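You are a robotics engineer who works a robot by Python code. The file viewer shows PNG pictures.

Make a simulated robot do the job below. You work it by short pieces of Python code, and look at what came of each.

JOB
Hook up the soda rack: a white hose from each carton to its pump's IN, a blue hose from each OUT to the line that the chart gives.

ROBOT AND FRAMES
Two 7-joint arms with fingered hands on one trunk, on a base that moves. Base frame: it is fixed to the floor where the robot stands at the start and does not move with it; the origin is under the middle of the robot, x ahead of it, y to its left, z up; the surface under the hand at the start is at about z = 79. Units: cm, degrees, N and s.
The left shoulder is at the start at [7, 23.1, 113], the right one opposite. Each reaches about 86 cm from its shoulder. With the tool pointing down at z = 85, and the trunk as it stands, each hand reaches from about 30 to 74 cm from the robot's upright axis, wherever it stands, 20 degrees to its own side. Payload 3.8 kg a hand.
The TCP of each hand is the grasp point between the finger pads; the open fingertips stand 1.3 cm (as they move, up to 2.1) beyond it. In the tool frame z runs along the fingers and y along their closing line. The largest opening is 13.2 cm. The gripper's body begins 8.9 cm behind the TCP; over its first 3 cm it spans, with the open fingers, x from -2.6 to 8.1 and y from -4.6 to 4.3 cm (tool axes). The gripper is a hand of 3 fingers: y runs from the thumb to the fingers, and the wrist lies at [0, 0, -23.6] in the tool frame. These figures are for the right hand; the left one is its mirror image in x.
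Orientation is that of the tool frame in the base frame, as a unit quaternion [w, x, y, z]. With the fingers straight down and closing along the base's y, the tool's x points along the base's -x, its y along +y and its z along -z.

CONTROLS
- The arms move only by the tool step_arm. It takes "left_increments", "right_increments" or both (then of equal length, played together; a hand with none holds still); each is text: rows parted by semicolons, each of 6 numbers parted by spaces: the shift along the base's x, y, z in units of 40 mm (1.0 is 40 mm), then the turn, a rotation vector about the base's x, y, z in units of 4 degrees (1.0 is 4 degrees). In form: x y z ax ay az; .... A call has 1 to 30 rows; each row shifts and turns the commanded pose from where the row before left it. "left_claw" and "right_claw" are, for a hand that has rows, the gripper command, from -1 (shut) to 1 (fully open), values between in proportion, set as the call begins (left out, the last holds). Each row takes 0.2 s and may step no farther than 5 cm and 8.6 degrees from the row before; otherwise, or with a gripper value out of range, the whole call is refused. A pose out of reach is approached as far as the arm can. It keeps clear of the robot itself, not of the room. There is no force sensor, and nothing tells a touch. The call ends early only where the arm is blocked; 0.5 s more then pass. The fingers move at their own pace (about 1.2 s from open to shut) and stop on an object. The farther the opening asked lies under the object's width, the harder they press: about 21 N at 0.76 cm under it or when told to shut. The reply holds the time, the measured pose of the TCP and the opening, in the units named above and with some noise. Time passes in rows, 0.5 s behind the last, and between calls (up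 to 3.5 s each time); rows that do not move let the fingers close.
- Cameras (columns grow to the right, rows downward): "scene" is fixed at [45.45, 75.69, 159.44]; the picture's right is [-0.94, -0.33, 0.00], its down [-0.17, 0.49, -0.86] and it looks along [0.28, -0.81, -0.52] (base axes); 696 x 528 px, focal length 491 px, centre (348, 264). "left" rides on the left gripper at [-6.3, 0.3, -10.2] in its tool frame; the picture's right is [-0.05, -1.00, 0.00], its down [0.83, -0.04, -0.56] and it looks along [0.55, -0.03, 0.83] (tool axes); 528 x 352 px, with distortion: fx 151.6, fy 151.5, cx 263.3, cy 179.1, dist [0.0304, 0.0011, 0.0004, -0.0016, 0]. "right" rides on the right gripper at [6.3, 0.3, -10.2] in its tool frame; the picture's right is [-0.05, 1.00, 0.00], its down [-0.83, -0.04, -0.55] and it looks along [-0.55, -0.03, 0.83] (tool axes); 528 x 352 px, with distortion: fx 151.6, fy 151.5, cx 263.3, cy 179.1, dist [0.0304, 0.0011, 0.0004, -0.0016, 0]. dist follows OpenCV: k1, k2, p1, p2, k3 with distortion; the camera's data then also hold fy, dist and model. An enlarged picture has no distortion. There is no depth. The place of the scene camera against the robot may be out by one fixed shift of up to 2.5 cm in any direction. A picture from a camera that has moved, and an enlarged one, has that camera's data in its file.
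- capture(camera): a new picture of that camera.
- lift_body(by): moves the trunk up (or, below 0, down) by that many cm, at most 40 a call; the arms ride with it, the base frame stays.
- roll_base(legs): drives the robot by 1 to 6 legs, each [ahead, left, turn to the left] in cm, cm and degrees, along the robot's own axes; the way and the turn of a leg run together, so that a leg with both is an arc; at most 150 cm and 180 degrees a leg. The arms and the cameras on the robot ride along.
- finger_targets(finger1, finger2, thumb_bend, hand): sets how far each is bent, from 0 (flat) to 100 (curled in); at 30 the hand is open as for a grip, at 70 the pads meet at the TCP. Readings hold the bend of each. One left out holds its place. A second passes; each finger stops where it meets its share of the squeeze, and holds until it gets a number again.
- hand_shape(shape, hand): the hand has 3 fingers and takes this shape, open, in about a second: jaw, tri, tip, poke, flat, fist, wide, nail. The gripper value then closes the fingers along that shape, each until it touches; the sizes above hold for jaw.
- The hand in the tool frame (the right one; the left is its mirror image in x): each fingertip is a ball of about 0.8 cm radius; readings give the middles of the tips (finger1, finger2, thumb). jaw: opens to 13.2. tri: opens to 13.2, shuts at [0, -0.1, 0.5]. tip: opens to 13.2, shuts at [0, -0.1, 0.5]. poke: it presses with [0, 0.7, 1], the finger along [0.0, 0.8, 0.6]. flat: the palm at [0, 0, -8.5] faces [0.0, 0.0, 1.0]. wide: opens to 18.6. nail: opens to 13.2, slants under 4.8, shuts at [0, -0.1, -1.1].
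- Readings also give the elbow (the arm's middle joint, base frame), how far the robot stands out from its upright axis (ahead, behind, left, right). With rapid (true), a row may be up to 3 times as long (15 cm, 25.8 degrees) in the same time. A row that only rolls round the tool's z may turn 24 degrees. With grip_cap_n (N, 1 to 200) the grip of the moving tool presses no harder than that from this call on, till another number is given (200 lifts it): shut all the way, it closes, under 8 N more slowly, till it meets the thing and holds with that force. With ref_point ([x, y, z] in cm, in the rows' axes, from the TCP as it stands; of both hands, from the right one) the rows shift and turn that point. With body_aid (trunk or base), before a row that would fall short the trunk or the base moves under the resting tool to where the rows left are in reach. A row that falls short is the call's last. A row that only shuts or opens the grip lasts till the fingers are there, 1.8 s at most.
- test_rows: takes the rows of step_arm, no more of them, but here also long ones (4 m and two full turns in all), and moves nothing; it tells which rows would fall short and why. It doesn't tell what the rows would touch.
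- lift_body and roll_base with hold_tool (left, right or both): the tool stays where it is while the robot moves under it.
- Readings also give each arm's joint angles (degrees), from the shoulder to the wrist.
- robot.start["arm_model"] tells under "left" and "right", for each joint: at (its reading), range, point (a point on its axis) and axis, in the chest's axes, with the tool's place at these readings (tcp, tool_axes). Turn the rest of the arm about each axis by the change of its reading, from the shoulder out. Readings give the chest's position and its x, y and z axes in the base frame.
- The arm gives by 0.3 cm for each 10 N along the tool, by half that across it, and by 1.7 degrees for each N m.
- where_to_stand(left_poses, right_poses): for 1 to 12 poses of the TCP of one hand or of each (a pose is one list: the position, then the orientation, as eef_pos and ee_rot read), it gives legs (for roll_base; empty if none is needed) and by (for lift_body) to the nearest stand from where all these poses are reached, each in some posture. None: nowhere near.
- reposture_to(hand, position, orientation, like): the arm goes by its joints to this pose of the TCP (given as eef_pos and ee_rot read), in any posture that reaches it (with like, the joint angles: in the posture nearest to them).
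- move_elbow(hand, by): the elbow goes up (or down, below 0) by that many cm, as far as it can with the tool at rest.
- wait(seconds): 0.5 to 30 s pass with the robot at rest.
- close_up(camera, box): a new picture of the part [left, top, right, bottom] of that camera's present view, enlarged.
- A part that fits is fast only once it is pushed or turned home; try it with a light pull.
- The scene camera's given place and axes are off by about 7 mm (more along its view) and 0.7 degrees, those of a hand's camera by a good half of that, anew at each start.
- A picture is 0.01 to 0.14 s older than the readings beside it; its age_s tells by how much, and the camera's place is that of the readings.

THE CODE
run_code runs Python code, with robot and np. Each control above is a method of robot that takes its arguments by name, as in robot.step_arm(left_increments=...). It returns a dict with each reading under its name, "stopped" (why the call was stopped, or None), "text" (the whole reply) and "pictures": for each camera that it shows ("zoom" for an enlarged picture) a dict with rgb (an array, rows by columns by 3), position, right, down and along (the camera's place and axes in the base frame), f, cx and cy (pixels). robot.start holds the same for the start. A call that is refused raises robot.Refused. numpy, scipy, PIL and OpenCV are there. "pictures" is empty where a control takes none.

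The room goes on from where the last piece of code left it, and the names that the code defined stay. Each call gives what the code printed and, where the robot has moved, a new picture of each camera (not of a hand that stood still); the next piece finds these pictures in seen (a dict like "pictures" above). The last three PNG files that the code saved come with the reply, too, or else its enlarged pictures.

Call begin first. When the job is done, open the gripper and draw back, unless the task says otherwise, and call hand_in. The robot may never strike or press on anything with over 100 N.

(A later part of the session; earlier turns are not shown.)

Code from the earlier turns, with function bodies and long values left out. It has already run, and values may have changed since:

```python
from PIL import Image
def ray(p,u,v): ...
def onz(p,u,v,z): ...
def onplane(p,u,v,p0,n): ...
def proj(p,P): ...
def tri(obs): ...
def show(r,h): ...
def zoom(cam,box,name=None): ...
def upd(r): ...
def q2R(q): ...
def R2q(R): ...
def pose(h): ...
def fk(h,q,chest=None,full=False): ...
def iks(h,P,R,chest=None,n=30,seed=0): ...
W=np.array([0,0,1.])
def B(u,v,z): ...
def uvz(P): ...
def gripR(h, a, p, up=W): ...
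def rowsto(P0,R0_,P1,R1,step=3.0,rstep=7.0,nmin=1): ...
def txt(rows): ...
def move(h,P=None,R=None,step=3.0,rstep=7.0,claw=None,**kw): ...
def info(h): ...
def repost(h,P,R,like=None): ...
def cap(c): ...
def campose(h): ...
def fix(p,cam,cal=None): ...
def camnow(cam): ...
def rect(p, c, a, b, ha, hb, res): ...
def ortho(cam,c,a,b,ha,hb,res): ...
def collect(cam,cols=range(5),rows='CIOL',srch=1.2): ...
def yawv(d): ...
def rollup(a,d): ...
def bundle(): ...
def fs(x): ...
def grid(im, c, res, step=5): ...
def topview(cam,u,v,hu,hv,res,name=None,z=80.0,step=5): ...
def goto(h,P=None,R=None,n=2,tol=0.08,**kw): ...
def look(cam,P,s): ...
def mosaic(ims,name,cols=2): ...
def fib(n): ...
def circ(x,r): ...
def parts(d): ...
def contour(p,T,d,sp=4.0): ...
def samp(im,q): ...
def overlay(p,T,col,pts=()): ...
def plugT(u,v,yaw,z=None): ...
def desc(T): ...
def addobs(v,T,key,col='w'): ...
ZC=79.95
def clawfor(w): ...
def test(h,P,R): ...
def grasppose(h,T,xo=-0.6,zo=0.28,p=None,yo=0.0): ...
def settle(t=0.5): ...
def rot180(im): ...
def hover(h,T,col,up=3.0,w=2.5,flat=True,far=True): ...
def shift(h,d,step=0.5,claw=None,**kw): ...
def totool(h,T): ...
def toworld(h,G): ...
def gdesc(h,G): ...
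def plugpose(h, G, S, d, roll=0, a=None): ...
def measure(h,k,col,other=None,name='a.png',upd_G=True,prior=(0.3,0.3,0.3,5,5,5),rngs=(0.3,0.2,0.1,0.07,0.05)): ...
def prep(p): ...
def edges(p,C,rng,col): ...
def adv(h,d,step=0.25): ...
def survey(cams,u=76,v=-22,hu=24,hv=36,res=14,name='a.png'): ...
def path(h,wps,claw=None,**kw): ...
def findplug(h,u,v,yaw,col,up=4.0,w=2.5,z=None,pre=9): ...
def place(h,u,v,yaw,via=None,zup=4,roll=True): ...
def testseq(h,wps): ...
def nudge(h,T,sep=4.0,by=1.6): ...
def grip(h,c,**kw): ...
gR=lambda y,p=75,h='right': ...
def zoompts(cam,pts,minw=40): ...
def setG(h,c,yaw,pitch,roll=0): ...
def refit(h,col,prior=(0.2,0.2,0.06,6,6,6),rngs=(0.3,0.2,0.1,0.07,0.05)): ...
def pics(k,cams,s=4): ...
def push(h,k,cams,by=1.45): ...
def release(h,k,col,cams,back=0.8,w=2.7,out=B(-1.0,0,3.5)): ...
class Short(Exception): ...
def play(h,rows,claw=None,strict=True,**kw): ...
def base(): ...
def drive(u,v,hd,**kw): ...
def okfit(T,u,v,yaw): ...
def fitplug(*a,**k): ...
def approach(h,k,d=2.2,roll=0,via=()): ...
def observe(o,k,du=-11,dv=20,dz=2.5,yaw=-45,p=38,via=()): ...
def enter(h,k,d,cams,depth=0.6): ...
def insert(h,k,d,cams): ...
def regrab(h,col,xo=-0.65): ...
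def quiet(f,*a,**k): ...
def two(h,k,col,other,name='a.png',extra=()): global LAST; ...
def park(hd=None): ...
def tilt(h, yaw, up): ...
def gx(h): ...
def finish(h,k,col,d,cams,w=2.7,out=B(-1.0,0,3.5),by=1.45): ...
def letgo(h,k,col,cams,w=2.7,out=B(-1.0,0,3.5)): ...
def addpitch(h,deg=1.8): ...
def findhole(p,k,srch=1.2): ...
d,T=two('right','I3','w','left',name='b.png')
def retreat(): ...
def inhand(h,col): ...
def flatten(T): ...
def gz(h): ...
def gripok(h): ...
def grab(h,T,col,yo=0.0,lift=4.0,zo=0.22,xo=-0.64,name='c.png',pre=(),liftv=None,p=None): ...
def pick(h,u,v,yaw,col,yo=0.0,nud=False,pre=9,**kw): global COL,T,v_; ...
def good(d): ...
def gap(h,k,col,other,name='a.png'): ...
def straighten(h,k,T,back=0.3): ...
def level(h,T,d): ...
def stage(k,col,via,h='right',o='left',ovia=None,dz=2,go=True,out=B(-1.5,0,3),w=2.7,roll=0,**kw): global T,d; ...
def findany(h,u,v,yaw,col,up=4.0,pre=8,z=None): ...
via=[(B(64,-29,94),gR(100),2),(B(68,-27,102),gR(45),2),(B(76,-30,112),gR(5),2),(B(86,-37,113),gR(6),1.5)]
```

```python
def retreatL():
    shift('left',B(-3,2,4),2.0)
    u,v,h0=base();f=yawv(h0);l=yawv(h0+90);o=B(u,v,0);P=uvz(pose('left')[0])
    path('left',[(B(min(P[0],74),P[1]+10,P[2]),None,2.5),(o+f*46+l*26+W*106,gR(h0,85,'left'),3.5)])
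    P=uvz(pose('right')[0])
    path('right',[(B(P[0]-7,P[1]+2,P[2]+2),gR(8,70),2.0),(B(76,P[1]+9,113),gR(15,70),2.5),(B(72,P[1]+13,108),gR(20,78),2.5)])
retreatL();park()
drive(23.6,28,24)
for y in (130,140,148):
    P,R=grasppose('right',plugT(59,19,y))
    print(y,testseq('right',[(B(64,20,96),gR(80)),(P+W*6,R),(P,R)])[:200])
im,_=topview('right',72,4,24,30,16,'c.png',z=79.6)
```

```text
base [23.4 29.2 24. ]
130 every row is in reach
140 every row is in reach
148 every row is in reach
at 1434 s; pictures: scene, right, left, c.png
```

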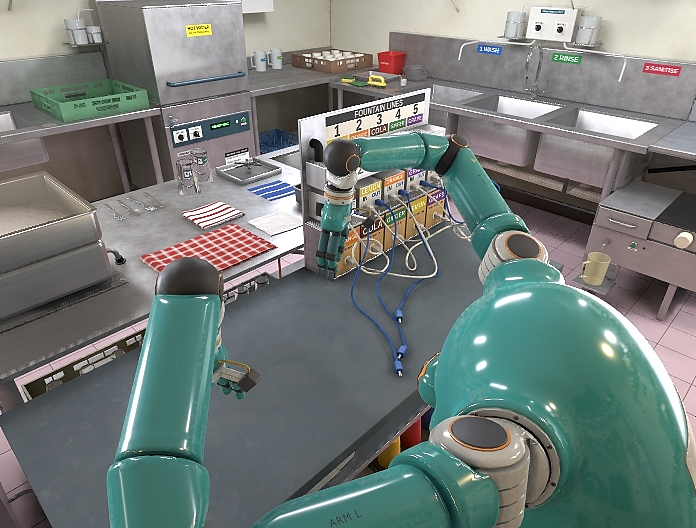

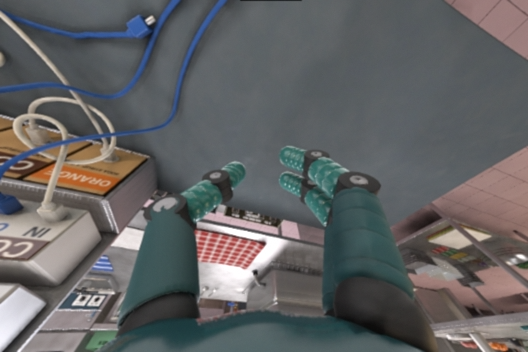

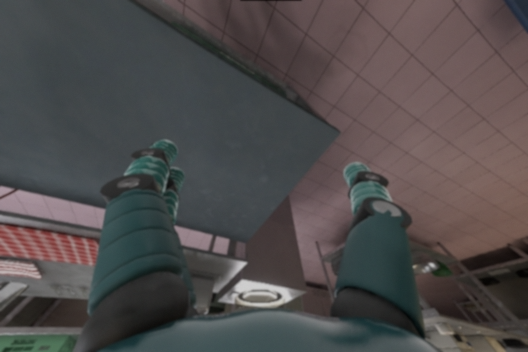

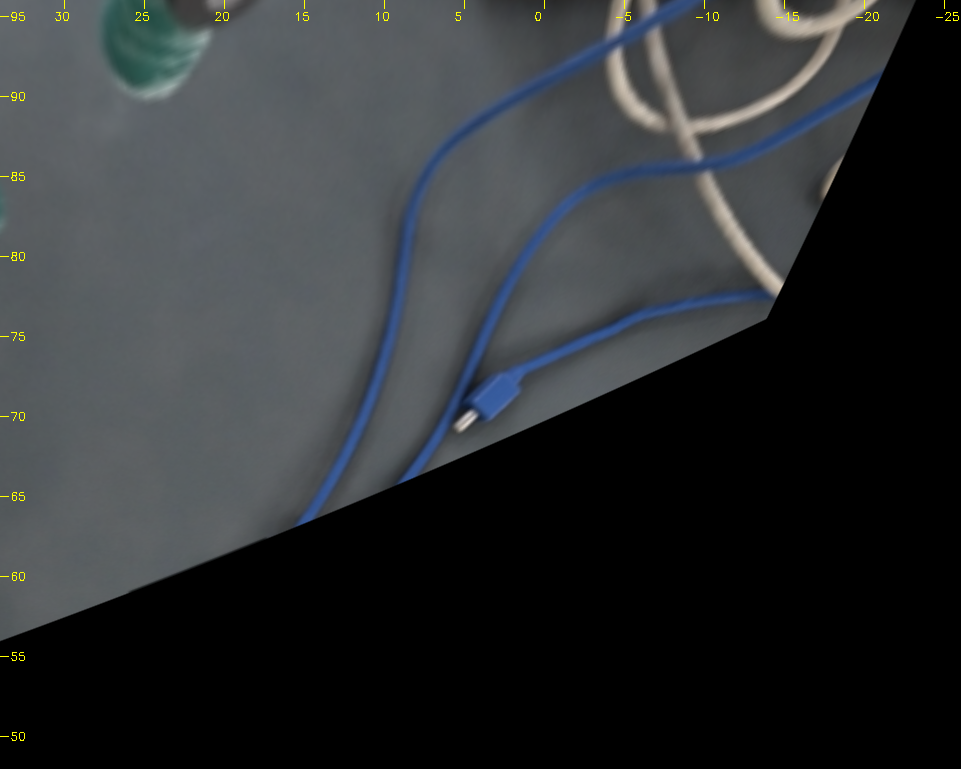

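```python
path('right',[(B(64,20,96),gR(80),3)])
print(pick('right',58.9,19,138,'b',yo=0.03,xo=-0.66,pre=7),gx('right'),gz('right'));info('right')
```

```text
right uvz [59.55 18.63 84.69] z [-0.2   0.17 -0.97] w 2.56 q [47.6, 96.3, -30.6, 143.2, 99.3, -71.4, -143.0] elb [ 60.25 -14.77 112.37]
fit n [120] med err 0.005 inl 1.00 dx [0.21 0.28 0.07 0.08 0.49 2.16]
c [58.55 18.94 80.02] yaw 140.2 pitch -0.5 roll 0.1
at grasp err [-0.06 -0.07 -0.21] 1.0 104
w 1.53 [[1.19, 1.51, 0.53], [-1.24, 1.64, 0.56], [-0.06, -1.73, 0.51]]
w 1.4 grip c [ 1.03  0.25 -0.35] yaw -4.2 pitch -0.0 roll -3.7 0.95
True 1.0252549924929228 -0.3531227712369729
right uvz [59.34 18.27 84.51] z [-0.2   0.17 -0.97] w 1.4 q [46.2, 97.2, -30.1, 143.9, 99.0, -70.3, -144.9] elb [ 60.11 -14.69 113.07]
at 1447 s; pictures: scene, right, c.png
```

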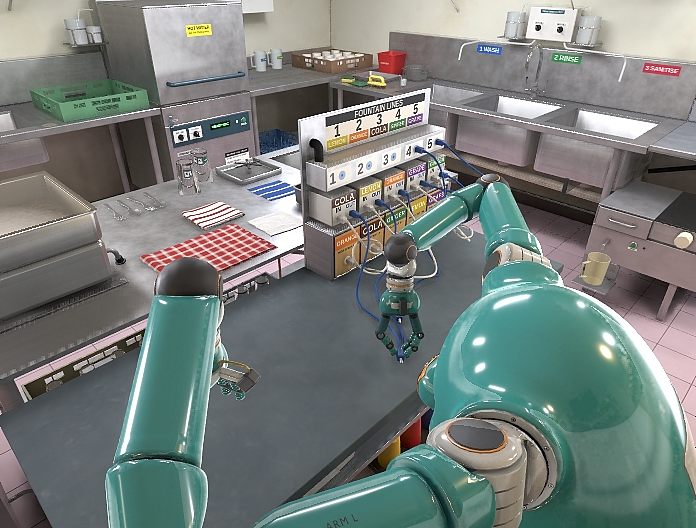

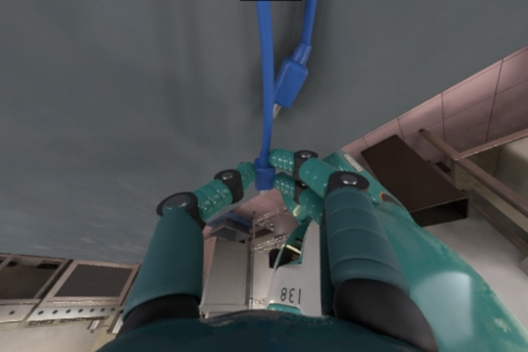

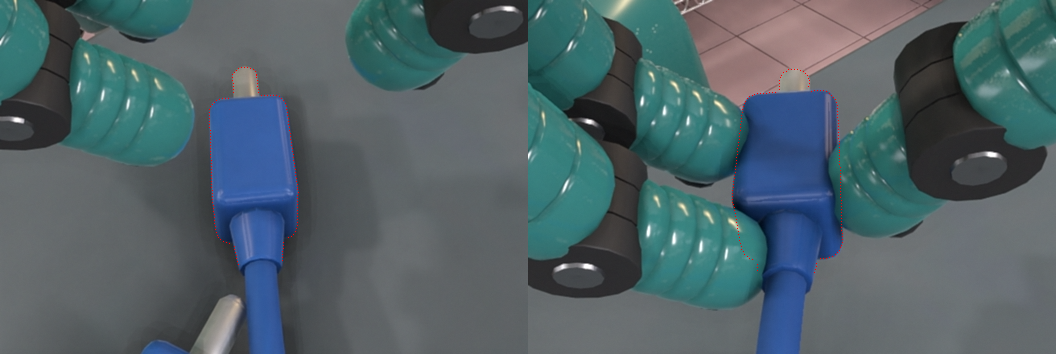

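```python
h='right';addpitch(h,1.8)
wp=[(B(62,19,96),gR(115),2),(B(68,14,108),gR(65),2),(B(75,3,112),gR(20,70),2)]
t=testseq(h,[(a,b) for a,b,c in wp]);print(t)
if 'every row' not in t: raise Short()
path(h,wp);settle();info(h)
drive(23.6,-5,24,hold_tool='right');info('right');info('left')
Image.fromarray(look('scene',B(80,-5,92),24)['rgb']).save('c.png')
```

```text
every row is in reach
right uvz [ 74.89   3.09 111.82] z [ 0.32  0.12 -0.94] w 1.4 q [85.4, 135.7, -42.1, 117.7, 121.1, -81.5, -69.1] elb [ 44.13 -17.11 126.97]
base [24.1 -4.6 24.3]
right uvz [ 75.16   3.3  111.93] z [ 0.32  0.12 -0.94] w 1.39 q [114.0, 57.0, -43.4, 105.9, 88.9, -115.7, -14.1] elb [ 72.21 -24.7  118.56]
left uvz [ 54.12  35.13 104.93] z [ 0.08  0.04 -1.  ] w 13.1 q [104.8, 80.3, -48.3, 115.6, 106.4, -106.5, -25.6] elb [ 29.44  50.43 117.82]
at 1460 s; pictures: scene, right, left, c.png
```

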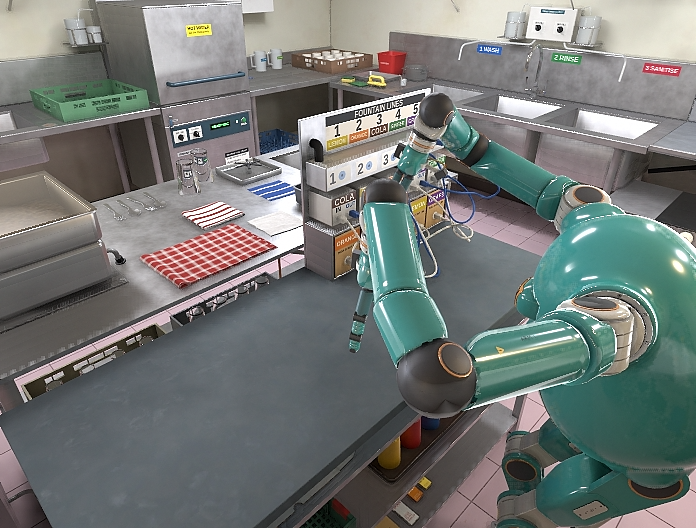

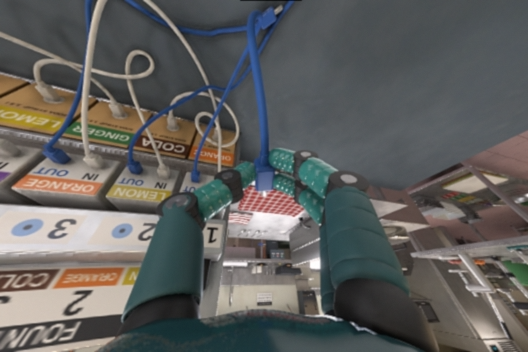

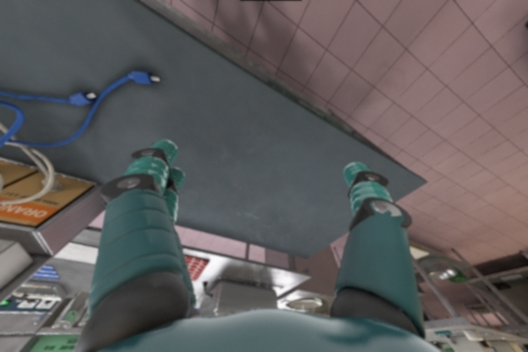

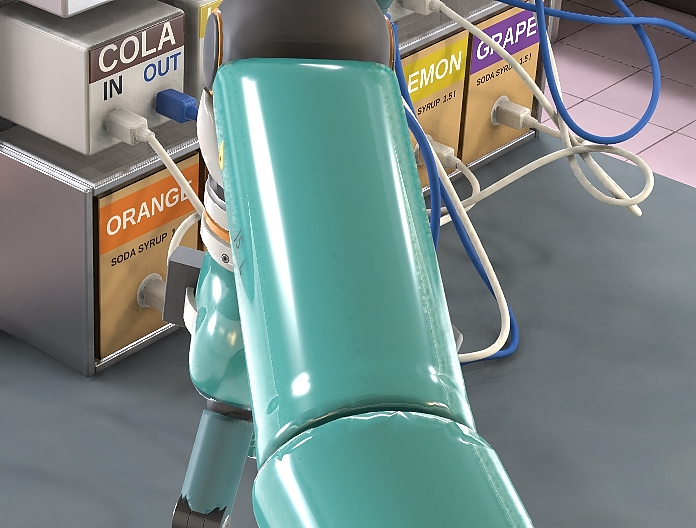

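```python
via=[(B(80,-12,112),gR(10,68),2),(B(86,-25,113),gR(6),1.5)]
stage('L2','b',via,dz=3,yaw=-50,go=False)
```

```text
right uvz [ 93.74 -26.11 110.77] z [ 0.23  0.01 -0.97] w 1.44 q [114.3, 90.4, -63.6, 76.0, 92.4, -103.5, -57.0] elb [ 65.57 -41.3  120.98]
left uvz [ 88.75  -5.8  113.07] z [ 0.5  -0.6  -0.62] w 13.1 q [120.9, 12.5, -46.2, 50.9, 86.2, -63.7, -101.8] elb [ 53.74  23.15 115.98]
right hole [ 0.   -0.06  0.06]; left hole [-0.   -0.08 -0.01]; mono [ 2.17  0.12 -0.1 ] 0.94 47
   0 0.92 106 [ 2.3   0.11 -0.2 ]
   -0.2 0.93 107 [ 2.3   0.11 -0.2 ]
   0.2 0.88 67 [ 2.05  0.12 -0.02]
   -0.4 0.92 106 [ 2.3   0.11 -0.2 ]
grip c [ 0.95  0.23 -0.26] yaw -4.1 pitch 4.6 roll -3.2 | world c [ 94.73 -25.91 110.12] yaw -0.1 pitch 2.8 roll -3.6
hole-tip [ 2.3   0.11 -0.2 ]
right hole [-0.   -0.04  0.12]; left hole [-0.   -0.08 -0.01]; mono [ 2.17 -0.04  0.11] 0.96 52
   0 0.96 112 [ 2.32 -0.05 -0.02]
   -0.2 0.96 112 [ 2.32 -0.05 -0.02]
   0.2 0.93 70 [ 2.23 -0.04  0.06]
   -0.4 0.97 111 [ 2.32 -0.05 -0.02]
grip c [ 0.96  0.18 -0.12] yaw -4.0 pitch 4.7 roll -3.2 | world c [ 94.71 -25.78 110.11] yaw 0.9 pitch 0.5 roll -3.2
hole-tip [ 2.32 -0.05 -0.02]
NOT INSERTED
at 1473 s; pictures: scene, right, left, b.png
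```

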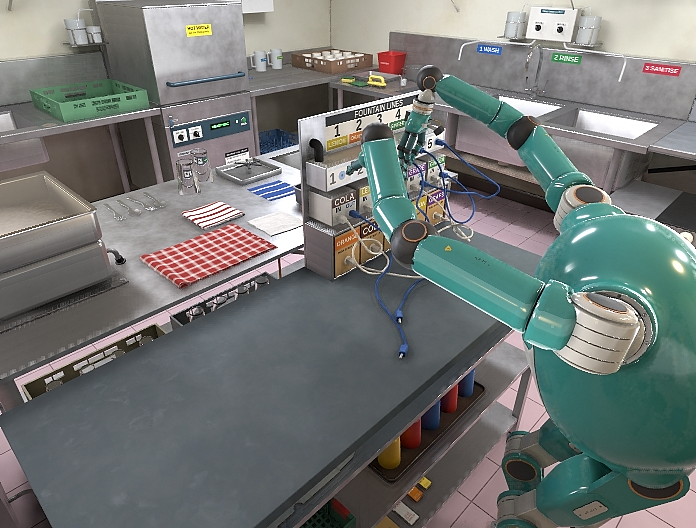

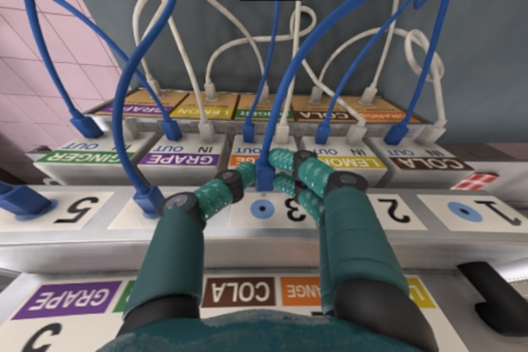

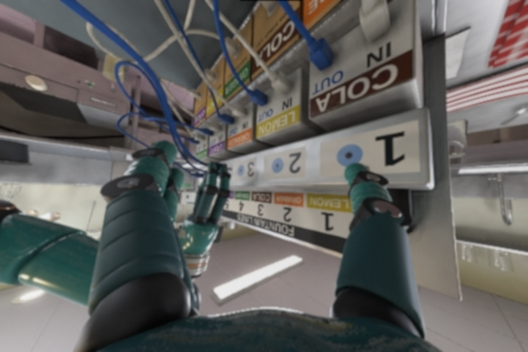

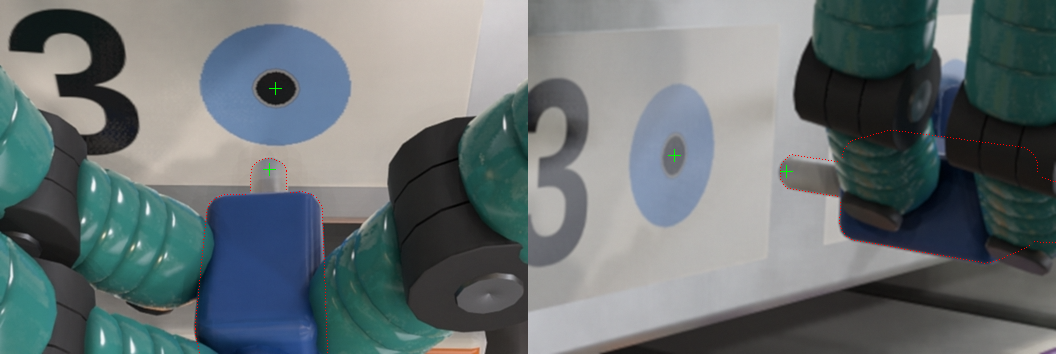

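```python
print('DONE',finish('right','L2','b',d,['right','left'],out=B(-1.5,0,3),w=2.7))
```

```text
asked [ 2.92 -0.05 -0.02] got [2.79 0.07 0.04]
push 1.45 got [1.07 0.01 0.  ]
pull got -0.22
w 2.73 [[1.19, 2.19, 0.58], [-1.29, 2.23, 0.53], [-0.03, -2.33, 0.34]]
right gap [-0.07  0.11  0.01] 0.87 99
left gap [-0.12  0.01 -0.01] 0.95 98
DONE True
at 1483 s; pictures: scene, right, a.png
```

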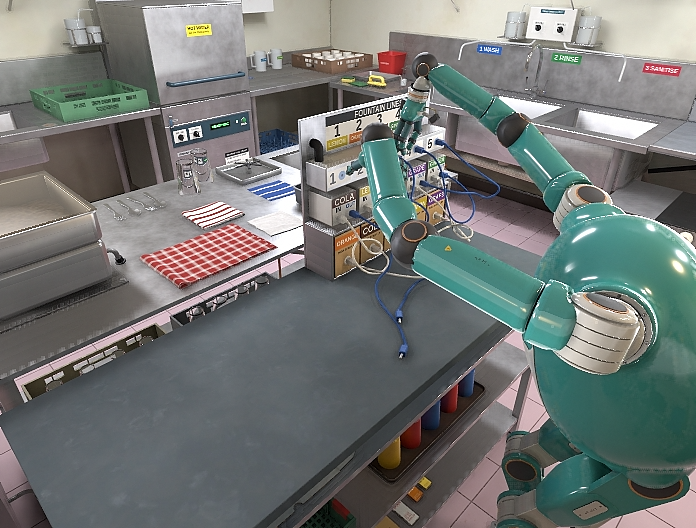

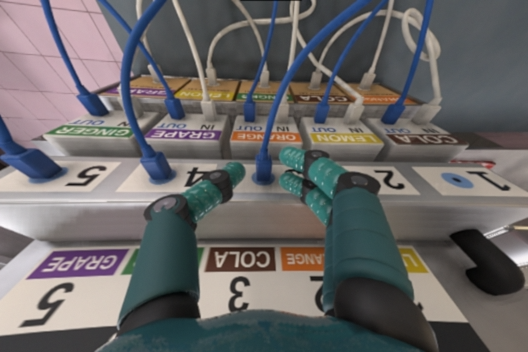

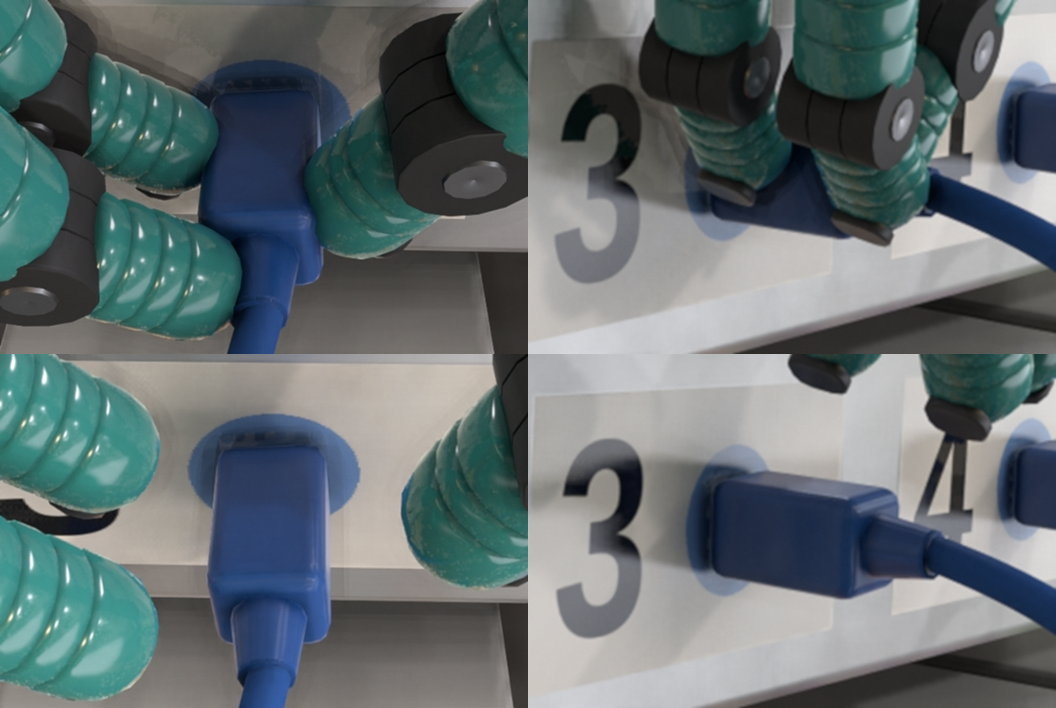

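```python
retreatL();park()
drive(23.6,18,24)
for y in (100,110,120):
    P,R=grasppose('right',plugT(62,13.8,y))
    print(y,testseq('right',[(B(64,14,96),gR(70)),(P+W*6,R),(P,R)])[:200])
Image.fromarray(look('scene',B(82,-8,90),25)['rgb']).save('b.png')
Image.fromarray(rot180(cap('right')['rgb'])).resize((1056,704),Image.LANCZOS).save('c.png')
```

```text
base [23.2 17.9 24.4]
100 every row is in reach
110 every row is in reach
120 every row is in reach
at 1497 s; pictures: scene, right, left, b.png, c.png
```

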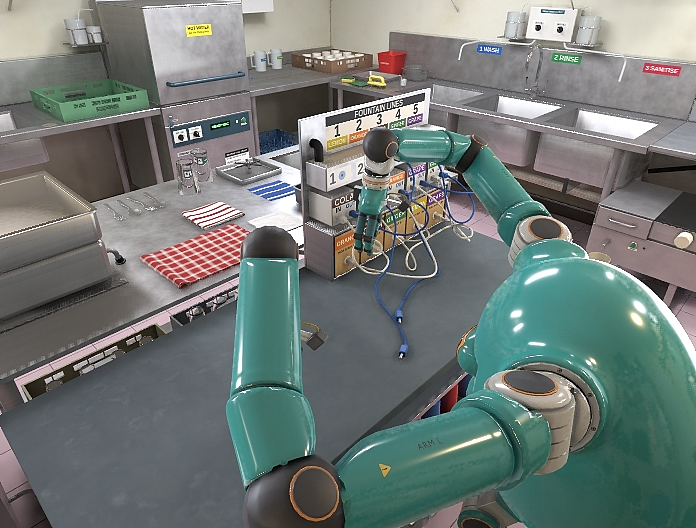

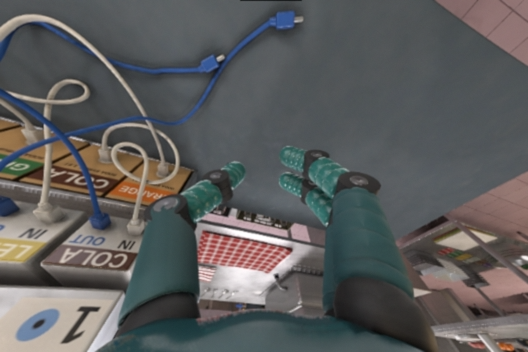

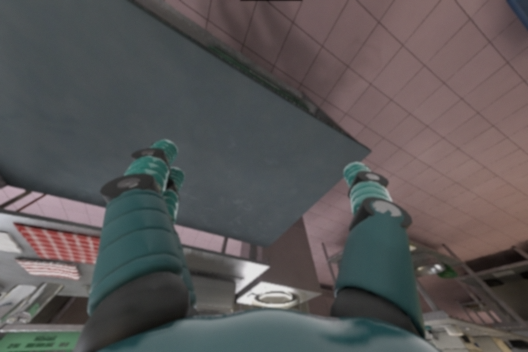

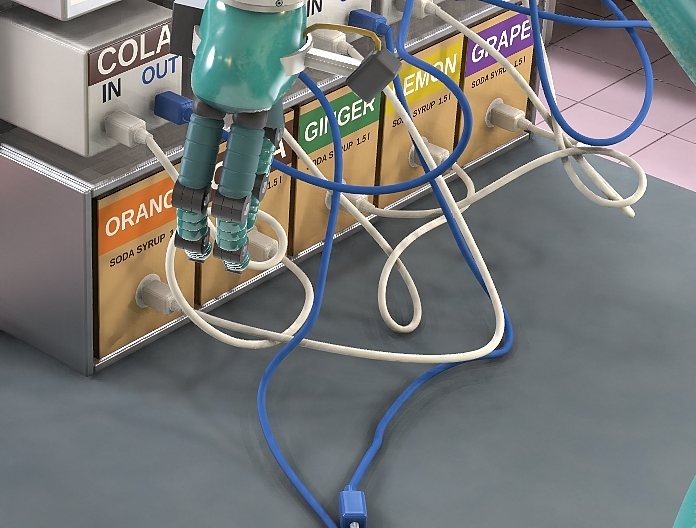

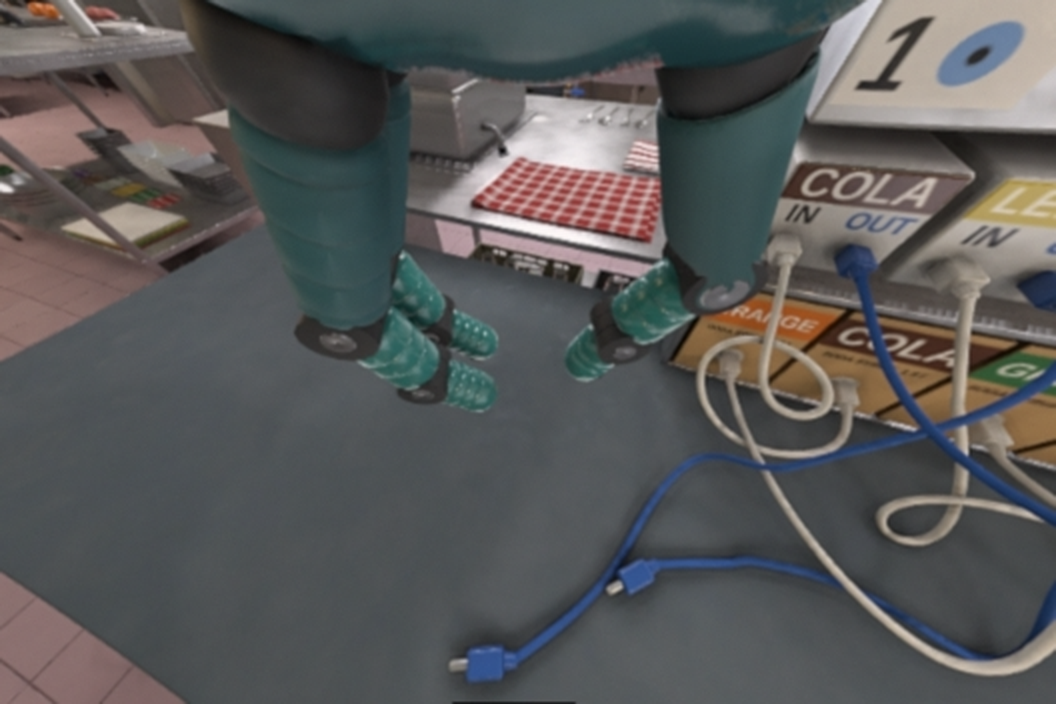

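```python
path('right',[(B(64,14,96),gR(70),3)])
print(pick('right',61.9,13.8,110,'b',yo=0.05,xo=-0.62,pre=7),gx('right'),gz('right'));info('right')
```

```text
right uvz [62.16 13.21 84.8 ] z [-0.09  0.24 -0.97] w 2.46 q [58.5, 85.3, -36.0, 141.7, 89.5, -75.7, -105.3] elb [ 64.05 -22.53 108.16]
fit n [121] med err 0.005 inl 1.00 dx [-0.11  0.62  0.01 -0.09  0.5   4.49]
c [61.35 13.48 79.96] yaw 114.5 pitch -0.5 roll -0.1
at grasp err [ 0.11  0.17 -0.19] 0.99 105
w 1.39 [[1.25, 1.42, 0.34], [-1.19, 1.45, 0.52], [-0.03, -1.25, 0.34]]
w 1.4 grip c [ 0.9   0.1  -0.29] yaw -9.1 pitch 2.7 roll -2.6 1.0
True 0.8995915829568978 -0.29012523336411644
right uvz [61.73 12.82 84.55] z [-0.1   0.24 -0.97] w 1.4 q [57.8, 85.6, -35.9, 142.1, 90.0, -75.5, -110.4] elb [ 63.75 -22.76 107.94]
at 1509 s; pictures: scene, right, c.png
```

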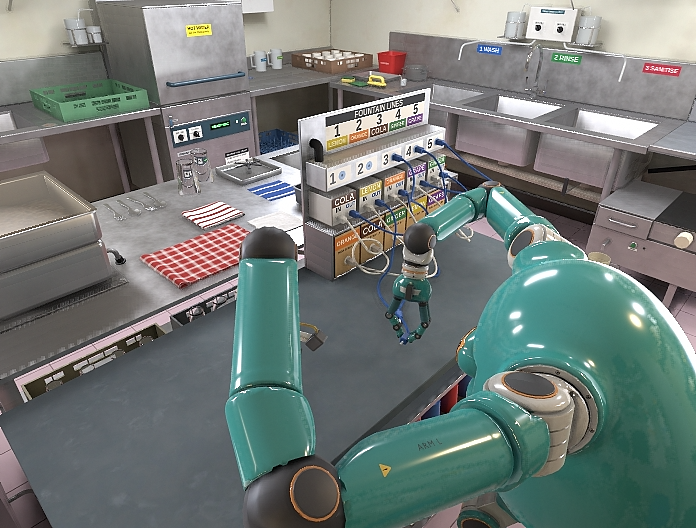

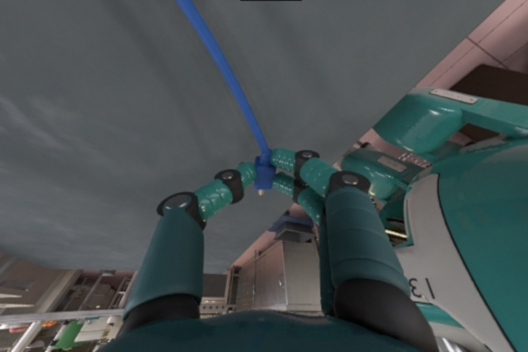

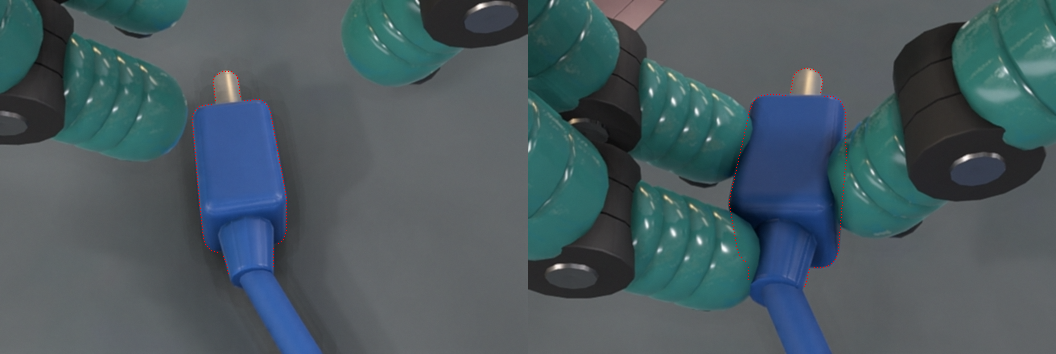

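```python
addpitch('right',1.5)
via=[(B(64,14,96),gR(90),2),(B(69,11,106),gR(50),2),(B(77,4,112),gR(15,72),2),(B(86,-3,113),gR(6),1.5)]
stage('L0','b',via,dz=3,yaw=-50,go=False)
```

```text
right uvz [ 93.89  -3.67 110.71] z [ 0.18  0.04 -0.98] w 1.4 q [105.0, 85.2, -46.3, 69.0, 85.8, -110.8, -65.7] elb [ 66.94 -17.01 118.36]
left uvz [ 88.76  16.67 112.96] z [ 0.51 -0.6  -0.62] w 13.1 q [122.5, 11.6, -47.5, 47.8, 88.1, -62.5, -103.7] elb [ 52.96  45.08 116.25]
right hole [0.   0.03 0.06]; left hole [ 0.    0.08 -0.06]; mono [ 2.09 -0.04  0.34] 1.0 48
   0 0.88 68 [ 2.14 -0.04  0.29]
   -0.2 0.88 117 [ 2.32 -0.03  0.15]
   0.2 0.81 62 [ 1.88 -0.06  0.52]
   -0.4 0.88 117 [ 2.32 -0.03  0.15]
grip c [ 0.82  0.2  -0.09] yaw -8.9 pitch 2.8 roll -2.5 | world c [ 94.71  -3.31 109.98] yaw 0.3 pitch -1.4 roll -2.7
hole-tip [ 2.32 -0.03  0.15]
right hole [-0.    0.02  0.04]; left hole [-0.    0.08 -0.07]; mono [ 2.59  0.09 -0.1 ] 0.82 45
   0 0.87 118 [2.37 0.07 0.05]
   -0.2 0.62 64 [ 2.73  0.12 -0.3 ]
   0.2 0.88 116 [2.37 0.07 0.05]
   -0.4 0.79 53 [ 2.83  0.12 -0.28]
grip c [ 0.92  0.18 -0.26] yaw -9.0 pitch 2.5 roll -2.3 | world c [ 94.66  -3.4  109.97] yaw 0.2 pitch 0.3 roll -2.6
hole-tip [2.37 0.07 0.05]
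NOT INSERTED
at 1523 s; pictures: scene, right, left, b.png
```

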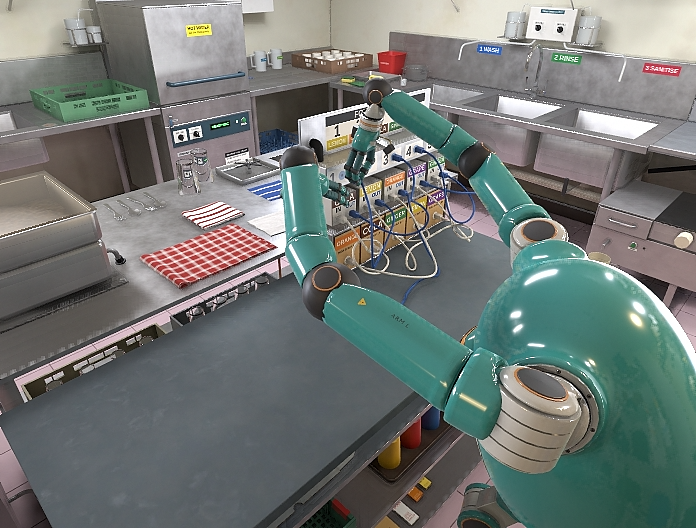

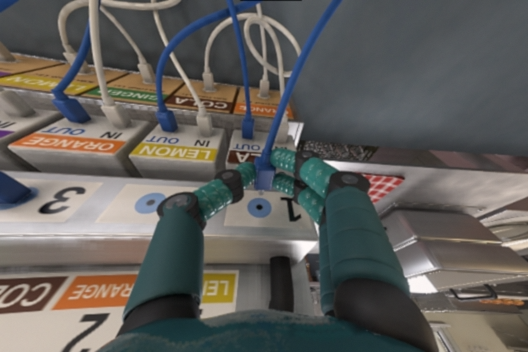

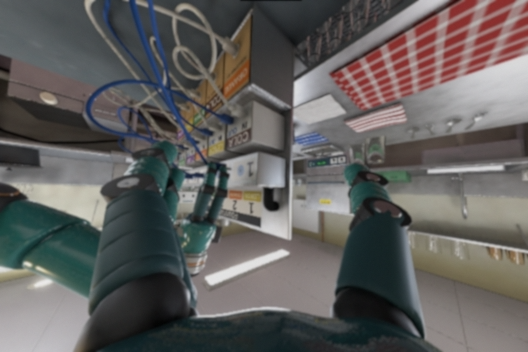

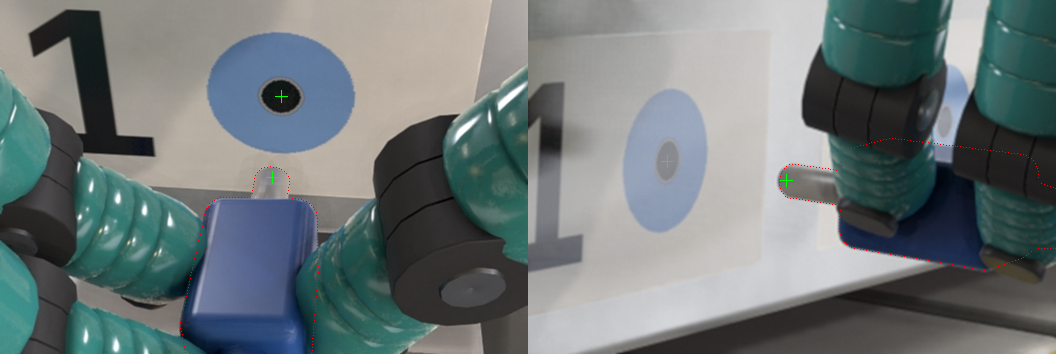

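```python
print('DONE',finish('right','L0','b',d,['right','left'],out=B(-1.5,0,3),w=2.7))
```

```text
asked [2.97 0.07 0.05] got [2.85 0.16 0.15]
push 1.45 got [1.13 0.02 0.02]
pull got -0.13
w 2.66 [[1.24, 2.24, 0.51], [-1.16, 2.18, 0.64], [0.0, -2.29, 0.42]]
right gap [0.  0.1 0. ] 0.99 100
left gap [-0.02  0.01 -0.04] 0.93 98
DONE True
at 1534 s; pictures: scene, right, a.png
```

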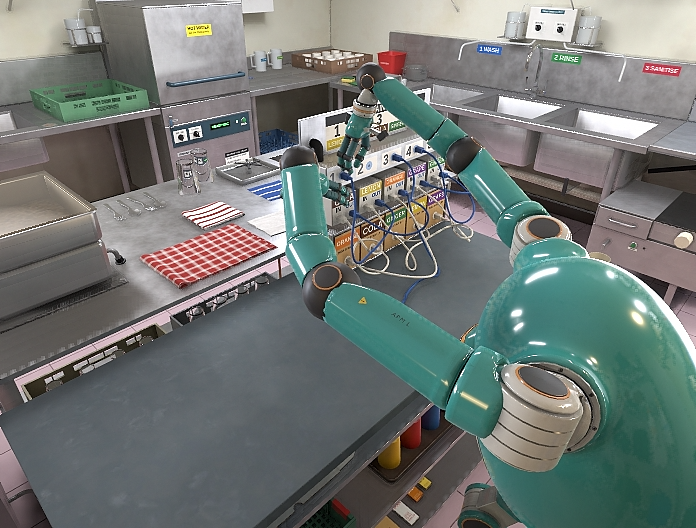

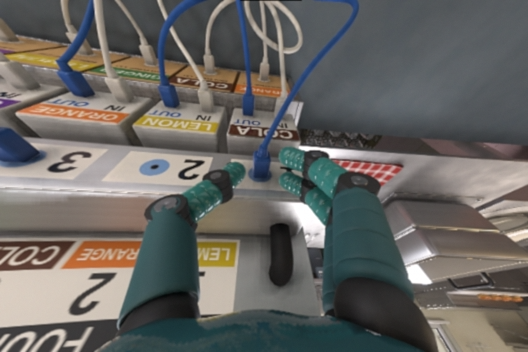

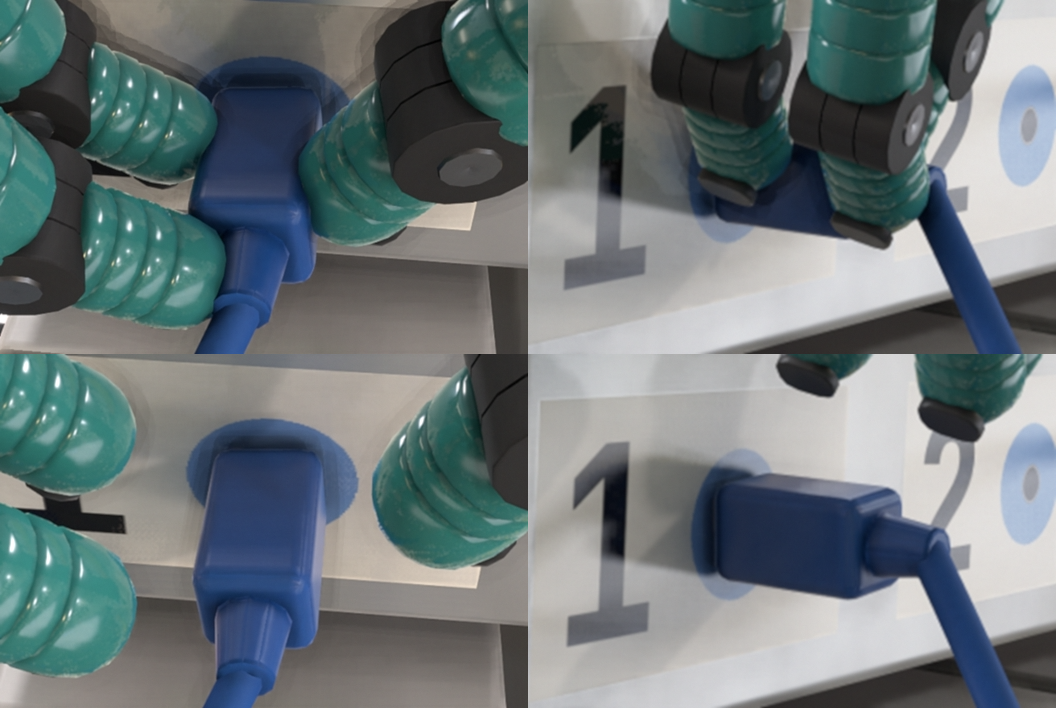

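```python
retreatL();park()
for y in (130,140,148):
    P,R=grasppose('right',plugT(71.5,3.5,y))
    print(y,testseq('right',[(B(66,8,98),gR(80)),(P+W*6,R),(P,R)])[:200])
Image.fromarray(look('scene',B(82,-8,90),25)['rgb']).save('b.png')
Image.fromarray(rot180(cap('right')['rgb'])).resize((1056,704),Image.LANCZOS).save('c.png')
Image.fromarray(rot180(look('left',B(82,-8,90),28)['rgb'])).resize((1056,704),Image.LANCZOS).save('a.png')
```

```text
130 every row is in reach
140 every row is in reach
148 right hand would fall short: row 3 (row 3: joint 6, 7 at its end (1 is at the shoulder); short by 4.1 cm and 1.0 degrees; another posture of the arm reaches the last pose; with body_aid the robot look
at 1545 s; pictures: scene, right, left, b.png, c.png, a.png
```

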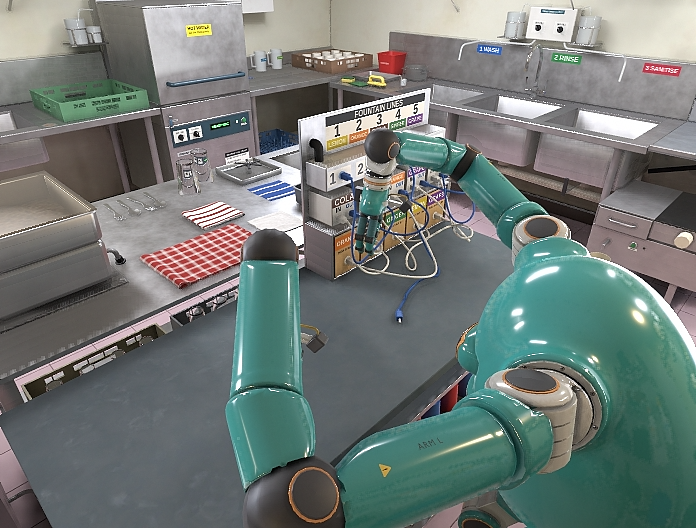

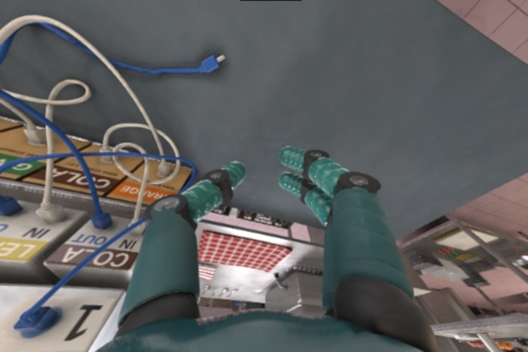

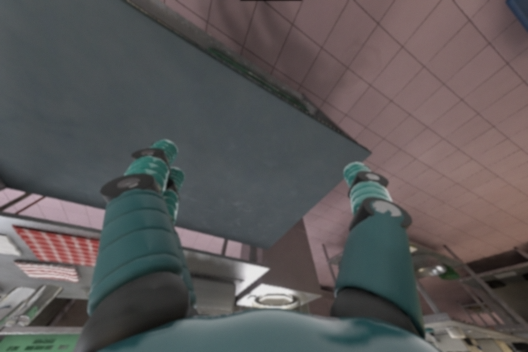

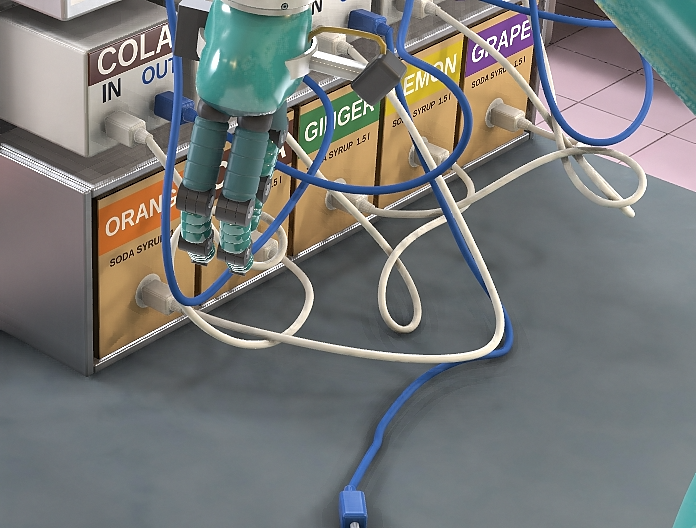

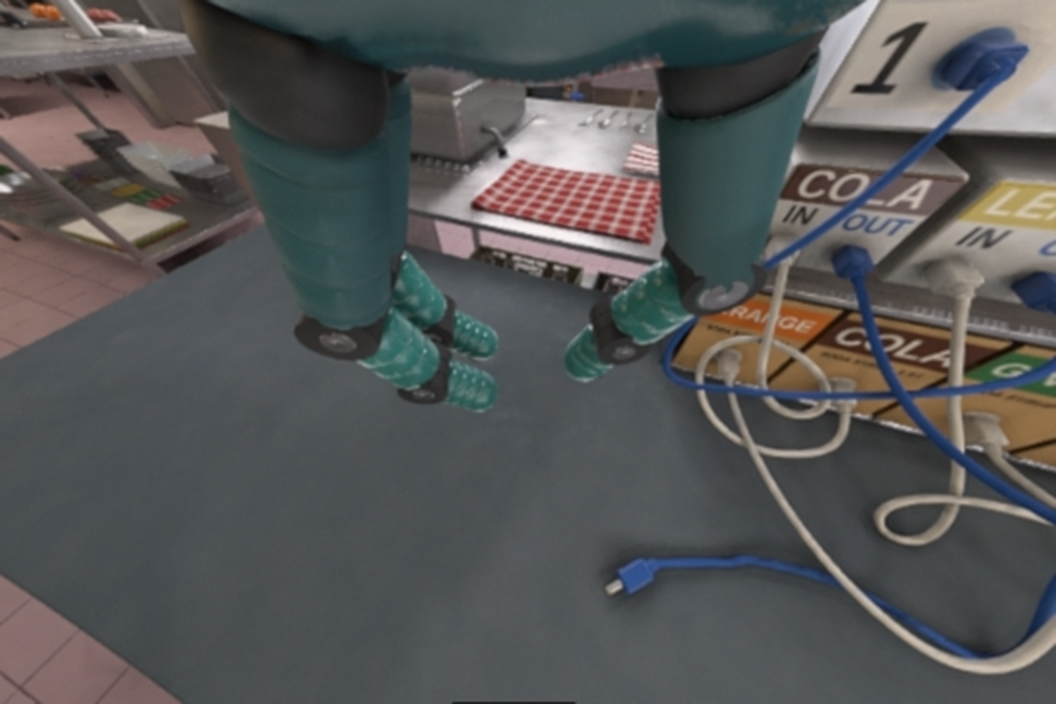

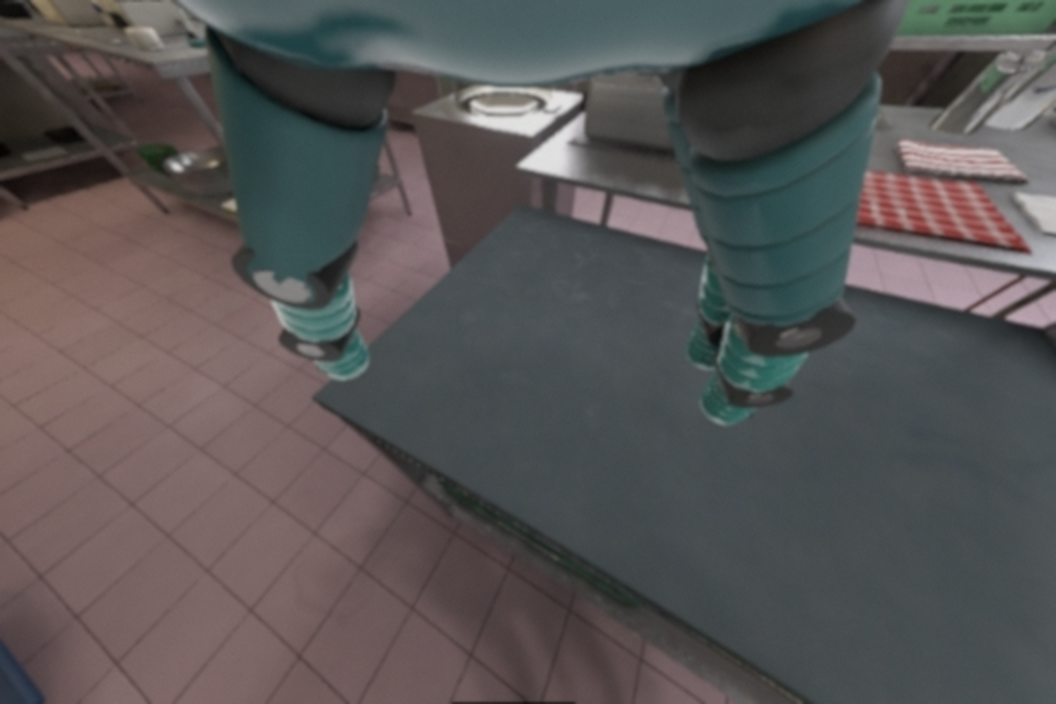

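```python
drive(23.6,27,24)
P,R=grasppose('right',plugT(71.5,3.5,138))
print(testseq('right',[(B(66,10,98),gR(80)),(P+B(-3,2,9),R),(P+W*4,R),(P,R)])[:200])
path('right',[(B(66,10,98),gR(80),3),(P+B(-3,2,9),R,2)]);settle();info('right')
Image.fromarray(look('scene',B(78,-6,95),22)['rgb']).save('b.png')
```

```text
base [23.9 26.9 24. ]
right hand would fall short: row 2, 3, 4 (row 2: joint 1, 3, 7 at its end (1 is at the shoulder); short by 0.5 cm and 3.0 degrees; another posture of the arm reaches the last pose; with body_aid the r
NOTE None ['right hand out of reach, approached as far as the arm can: row 18 (row 18: joint 7 at its end (1 is at the shoulder); short by 1.0 cm and 6.0 degrees)']
Traceback (most recent call last):
  File "code172", line 4, in <module>
    path('right',[(B(66,10,98),gR(80),3),(P+B(-3,2,9),R,2)]);settle();info('right')
    ~~~~^^^^^^^^^^^^^^^^^^^^^^^^^^^^^^^^^^^^^^^^^^^^^^^^^^^^
  File "code34", line 5, in path
    return play(h,rows,claw,**kw)
  File "code46", line 9, in play
    if strict and (r['stopped'] or any(('short' in l or 'out of reach' in l) for l in ex)): raise Short()
                                                                                            ^^^^^^^^^^^^^
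Short
at 1551 s; pictures: scene, right, left
```

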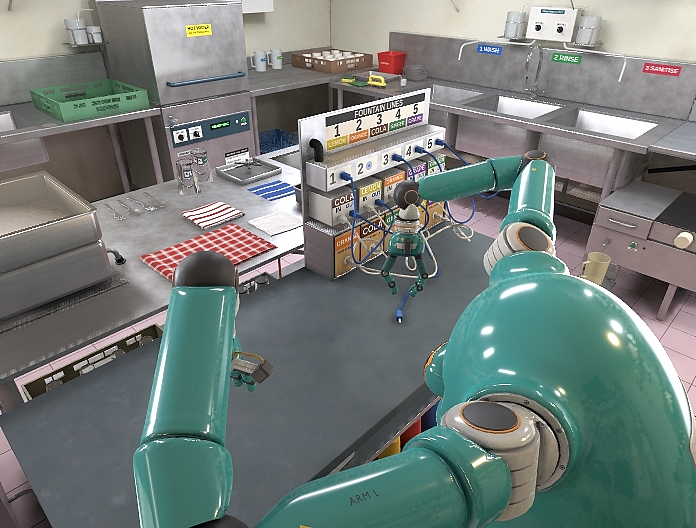

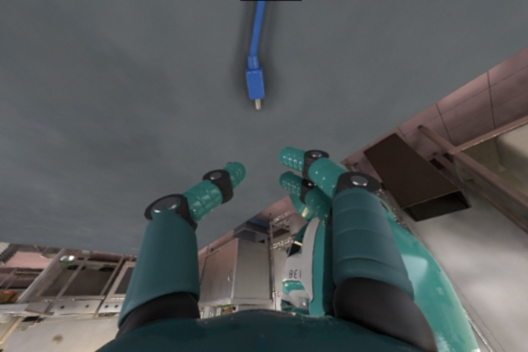

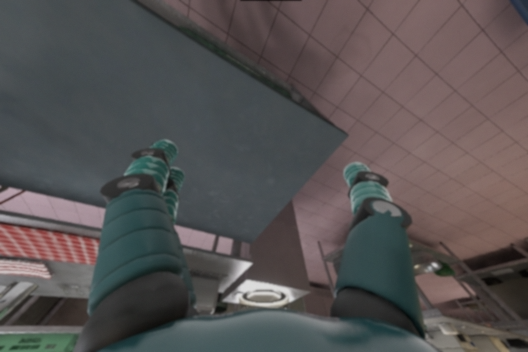

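```python
info('right')
v_=look('right',B(71.5,3.5,80),5.5)
T=fitplug([v_],plugT(71.5,3.5,138),'b',flat=ZC,rngs=(0.9,0.7,0.5,0.4,0.3,0.2,0.1,0.07,0.05));print(desc(T));mosaic([rot180(overlay(v_,T,'b'))],'a.png')
for y in (126,130,134,138):
    P,R=grasppose('right',plugT(*uvz(T[0])[:2],y))
    print(y,testseq('right',[(P+W*4,R),(P,R)])[:260])
Image.fromarray(look('scene',B(78,-6,95),22)['rgb']).save('b.png')
```

```text
right uvz [68.72  5.37 90.57] z [-0.17  0.19 -0.97] w 2.59 q [131.8, 120.3, -117.7, 126.0, 111.0, -76.2, -172.5] elb [ 52.67 -20.64 119.27]
fit n [158] med err 0.003 inl 0.98 dx [ 0.35  0.36  0.05  0.48  2.64 -3.55]
c [71.    3.47 80.  ] yaw 134.5 pitch -2.7 roll 0.4
126 right hand would fall short: row 2 (row 2: joint 3, 7 at its end (1 is at the shoulder); short by 4.2 cm and 1.0 degrees; another posture of the arm reaches the last pose; with body_aid the robot looks for a place from which the rows are in reach)
130 right hand would fall short: row 1, 2 (row 1: joint 3, 7 at its end (1 is at the shoulder); short by 3.6 cm and 1.0 degrees; another posture of the arm reaches the last pose; with body_aid the robot looks for a place from which the rows are in reach)
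134 right hand would fall short: row 1, 2 (row 1: joint 3, 7 at its end (1 is at the shoulder); short by 4.6 cm and 2.0 degrees; another posture of the arm reaches the last pose; with body_aid the robot looks for a place from which the rows are in reach)
138 right hand would fall short: row 1, 2 (row 1: joint 3, 7 at its end (1 is at the shoulder); short by 5.2 cm and 5.0 degrees; another posture of the arm reaches the last pose; with body_aid the robot looks for a place from which the rows are in reach)
at 1551 s; pictures: scene, a.png, b.png
```

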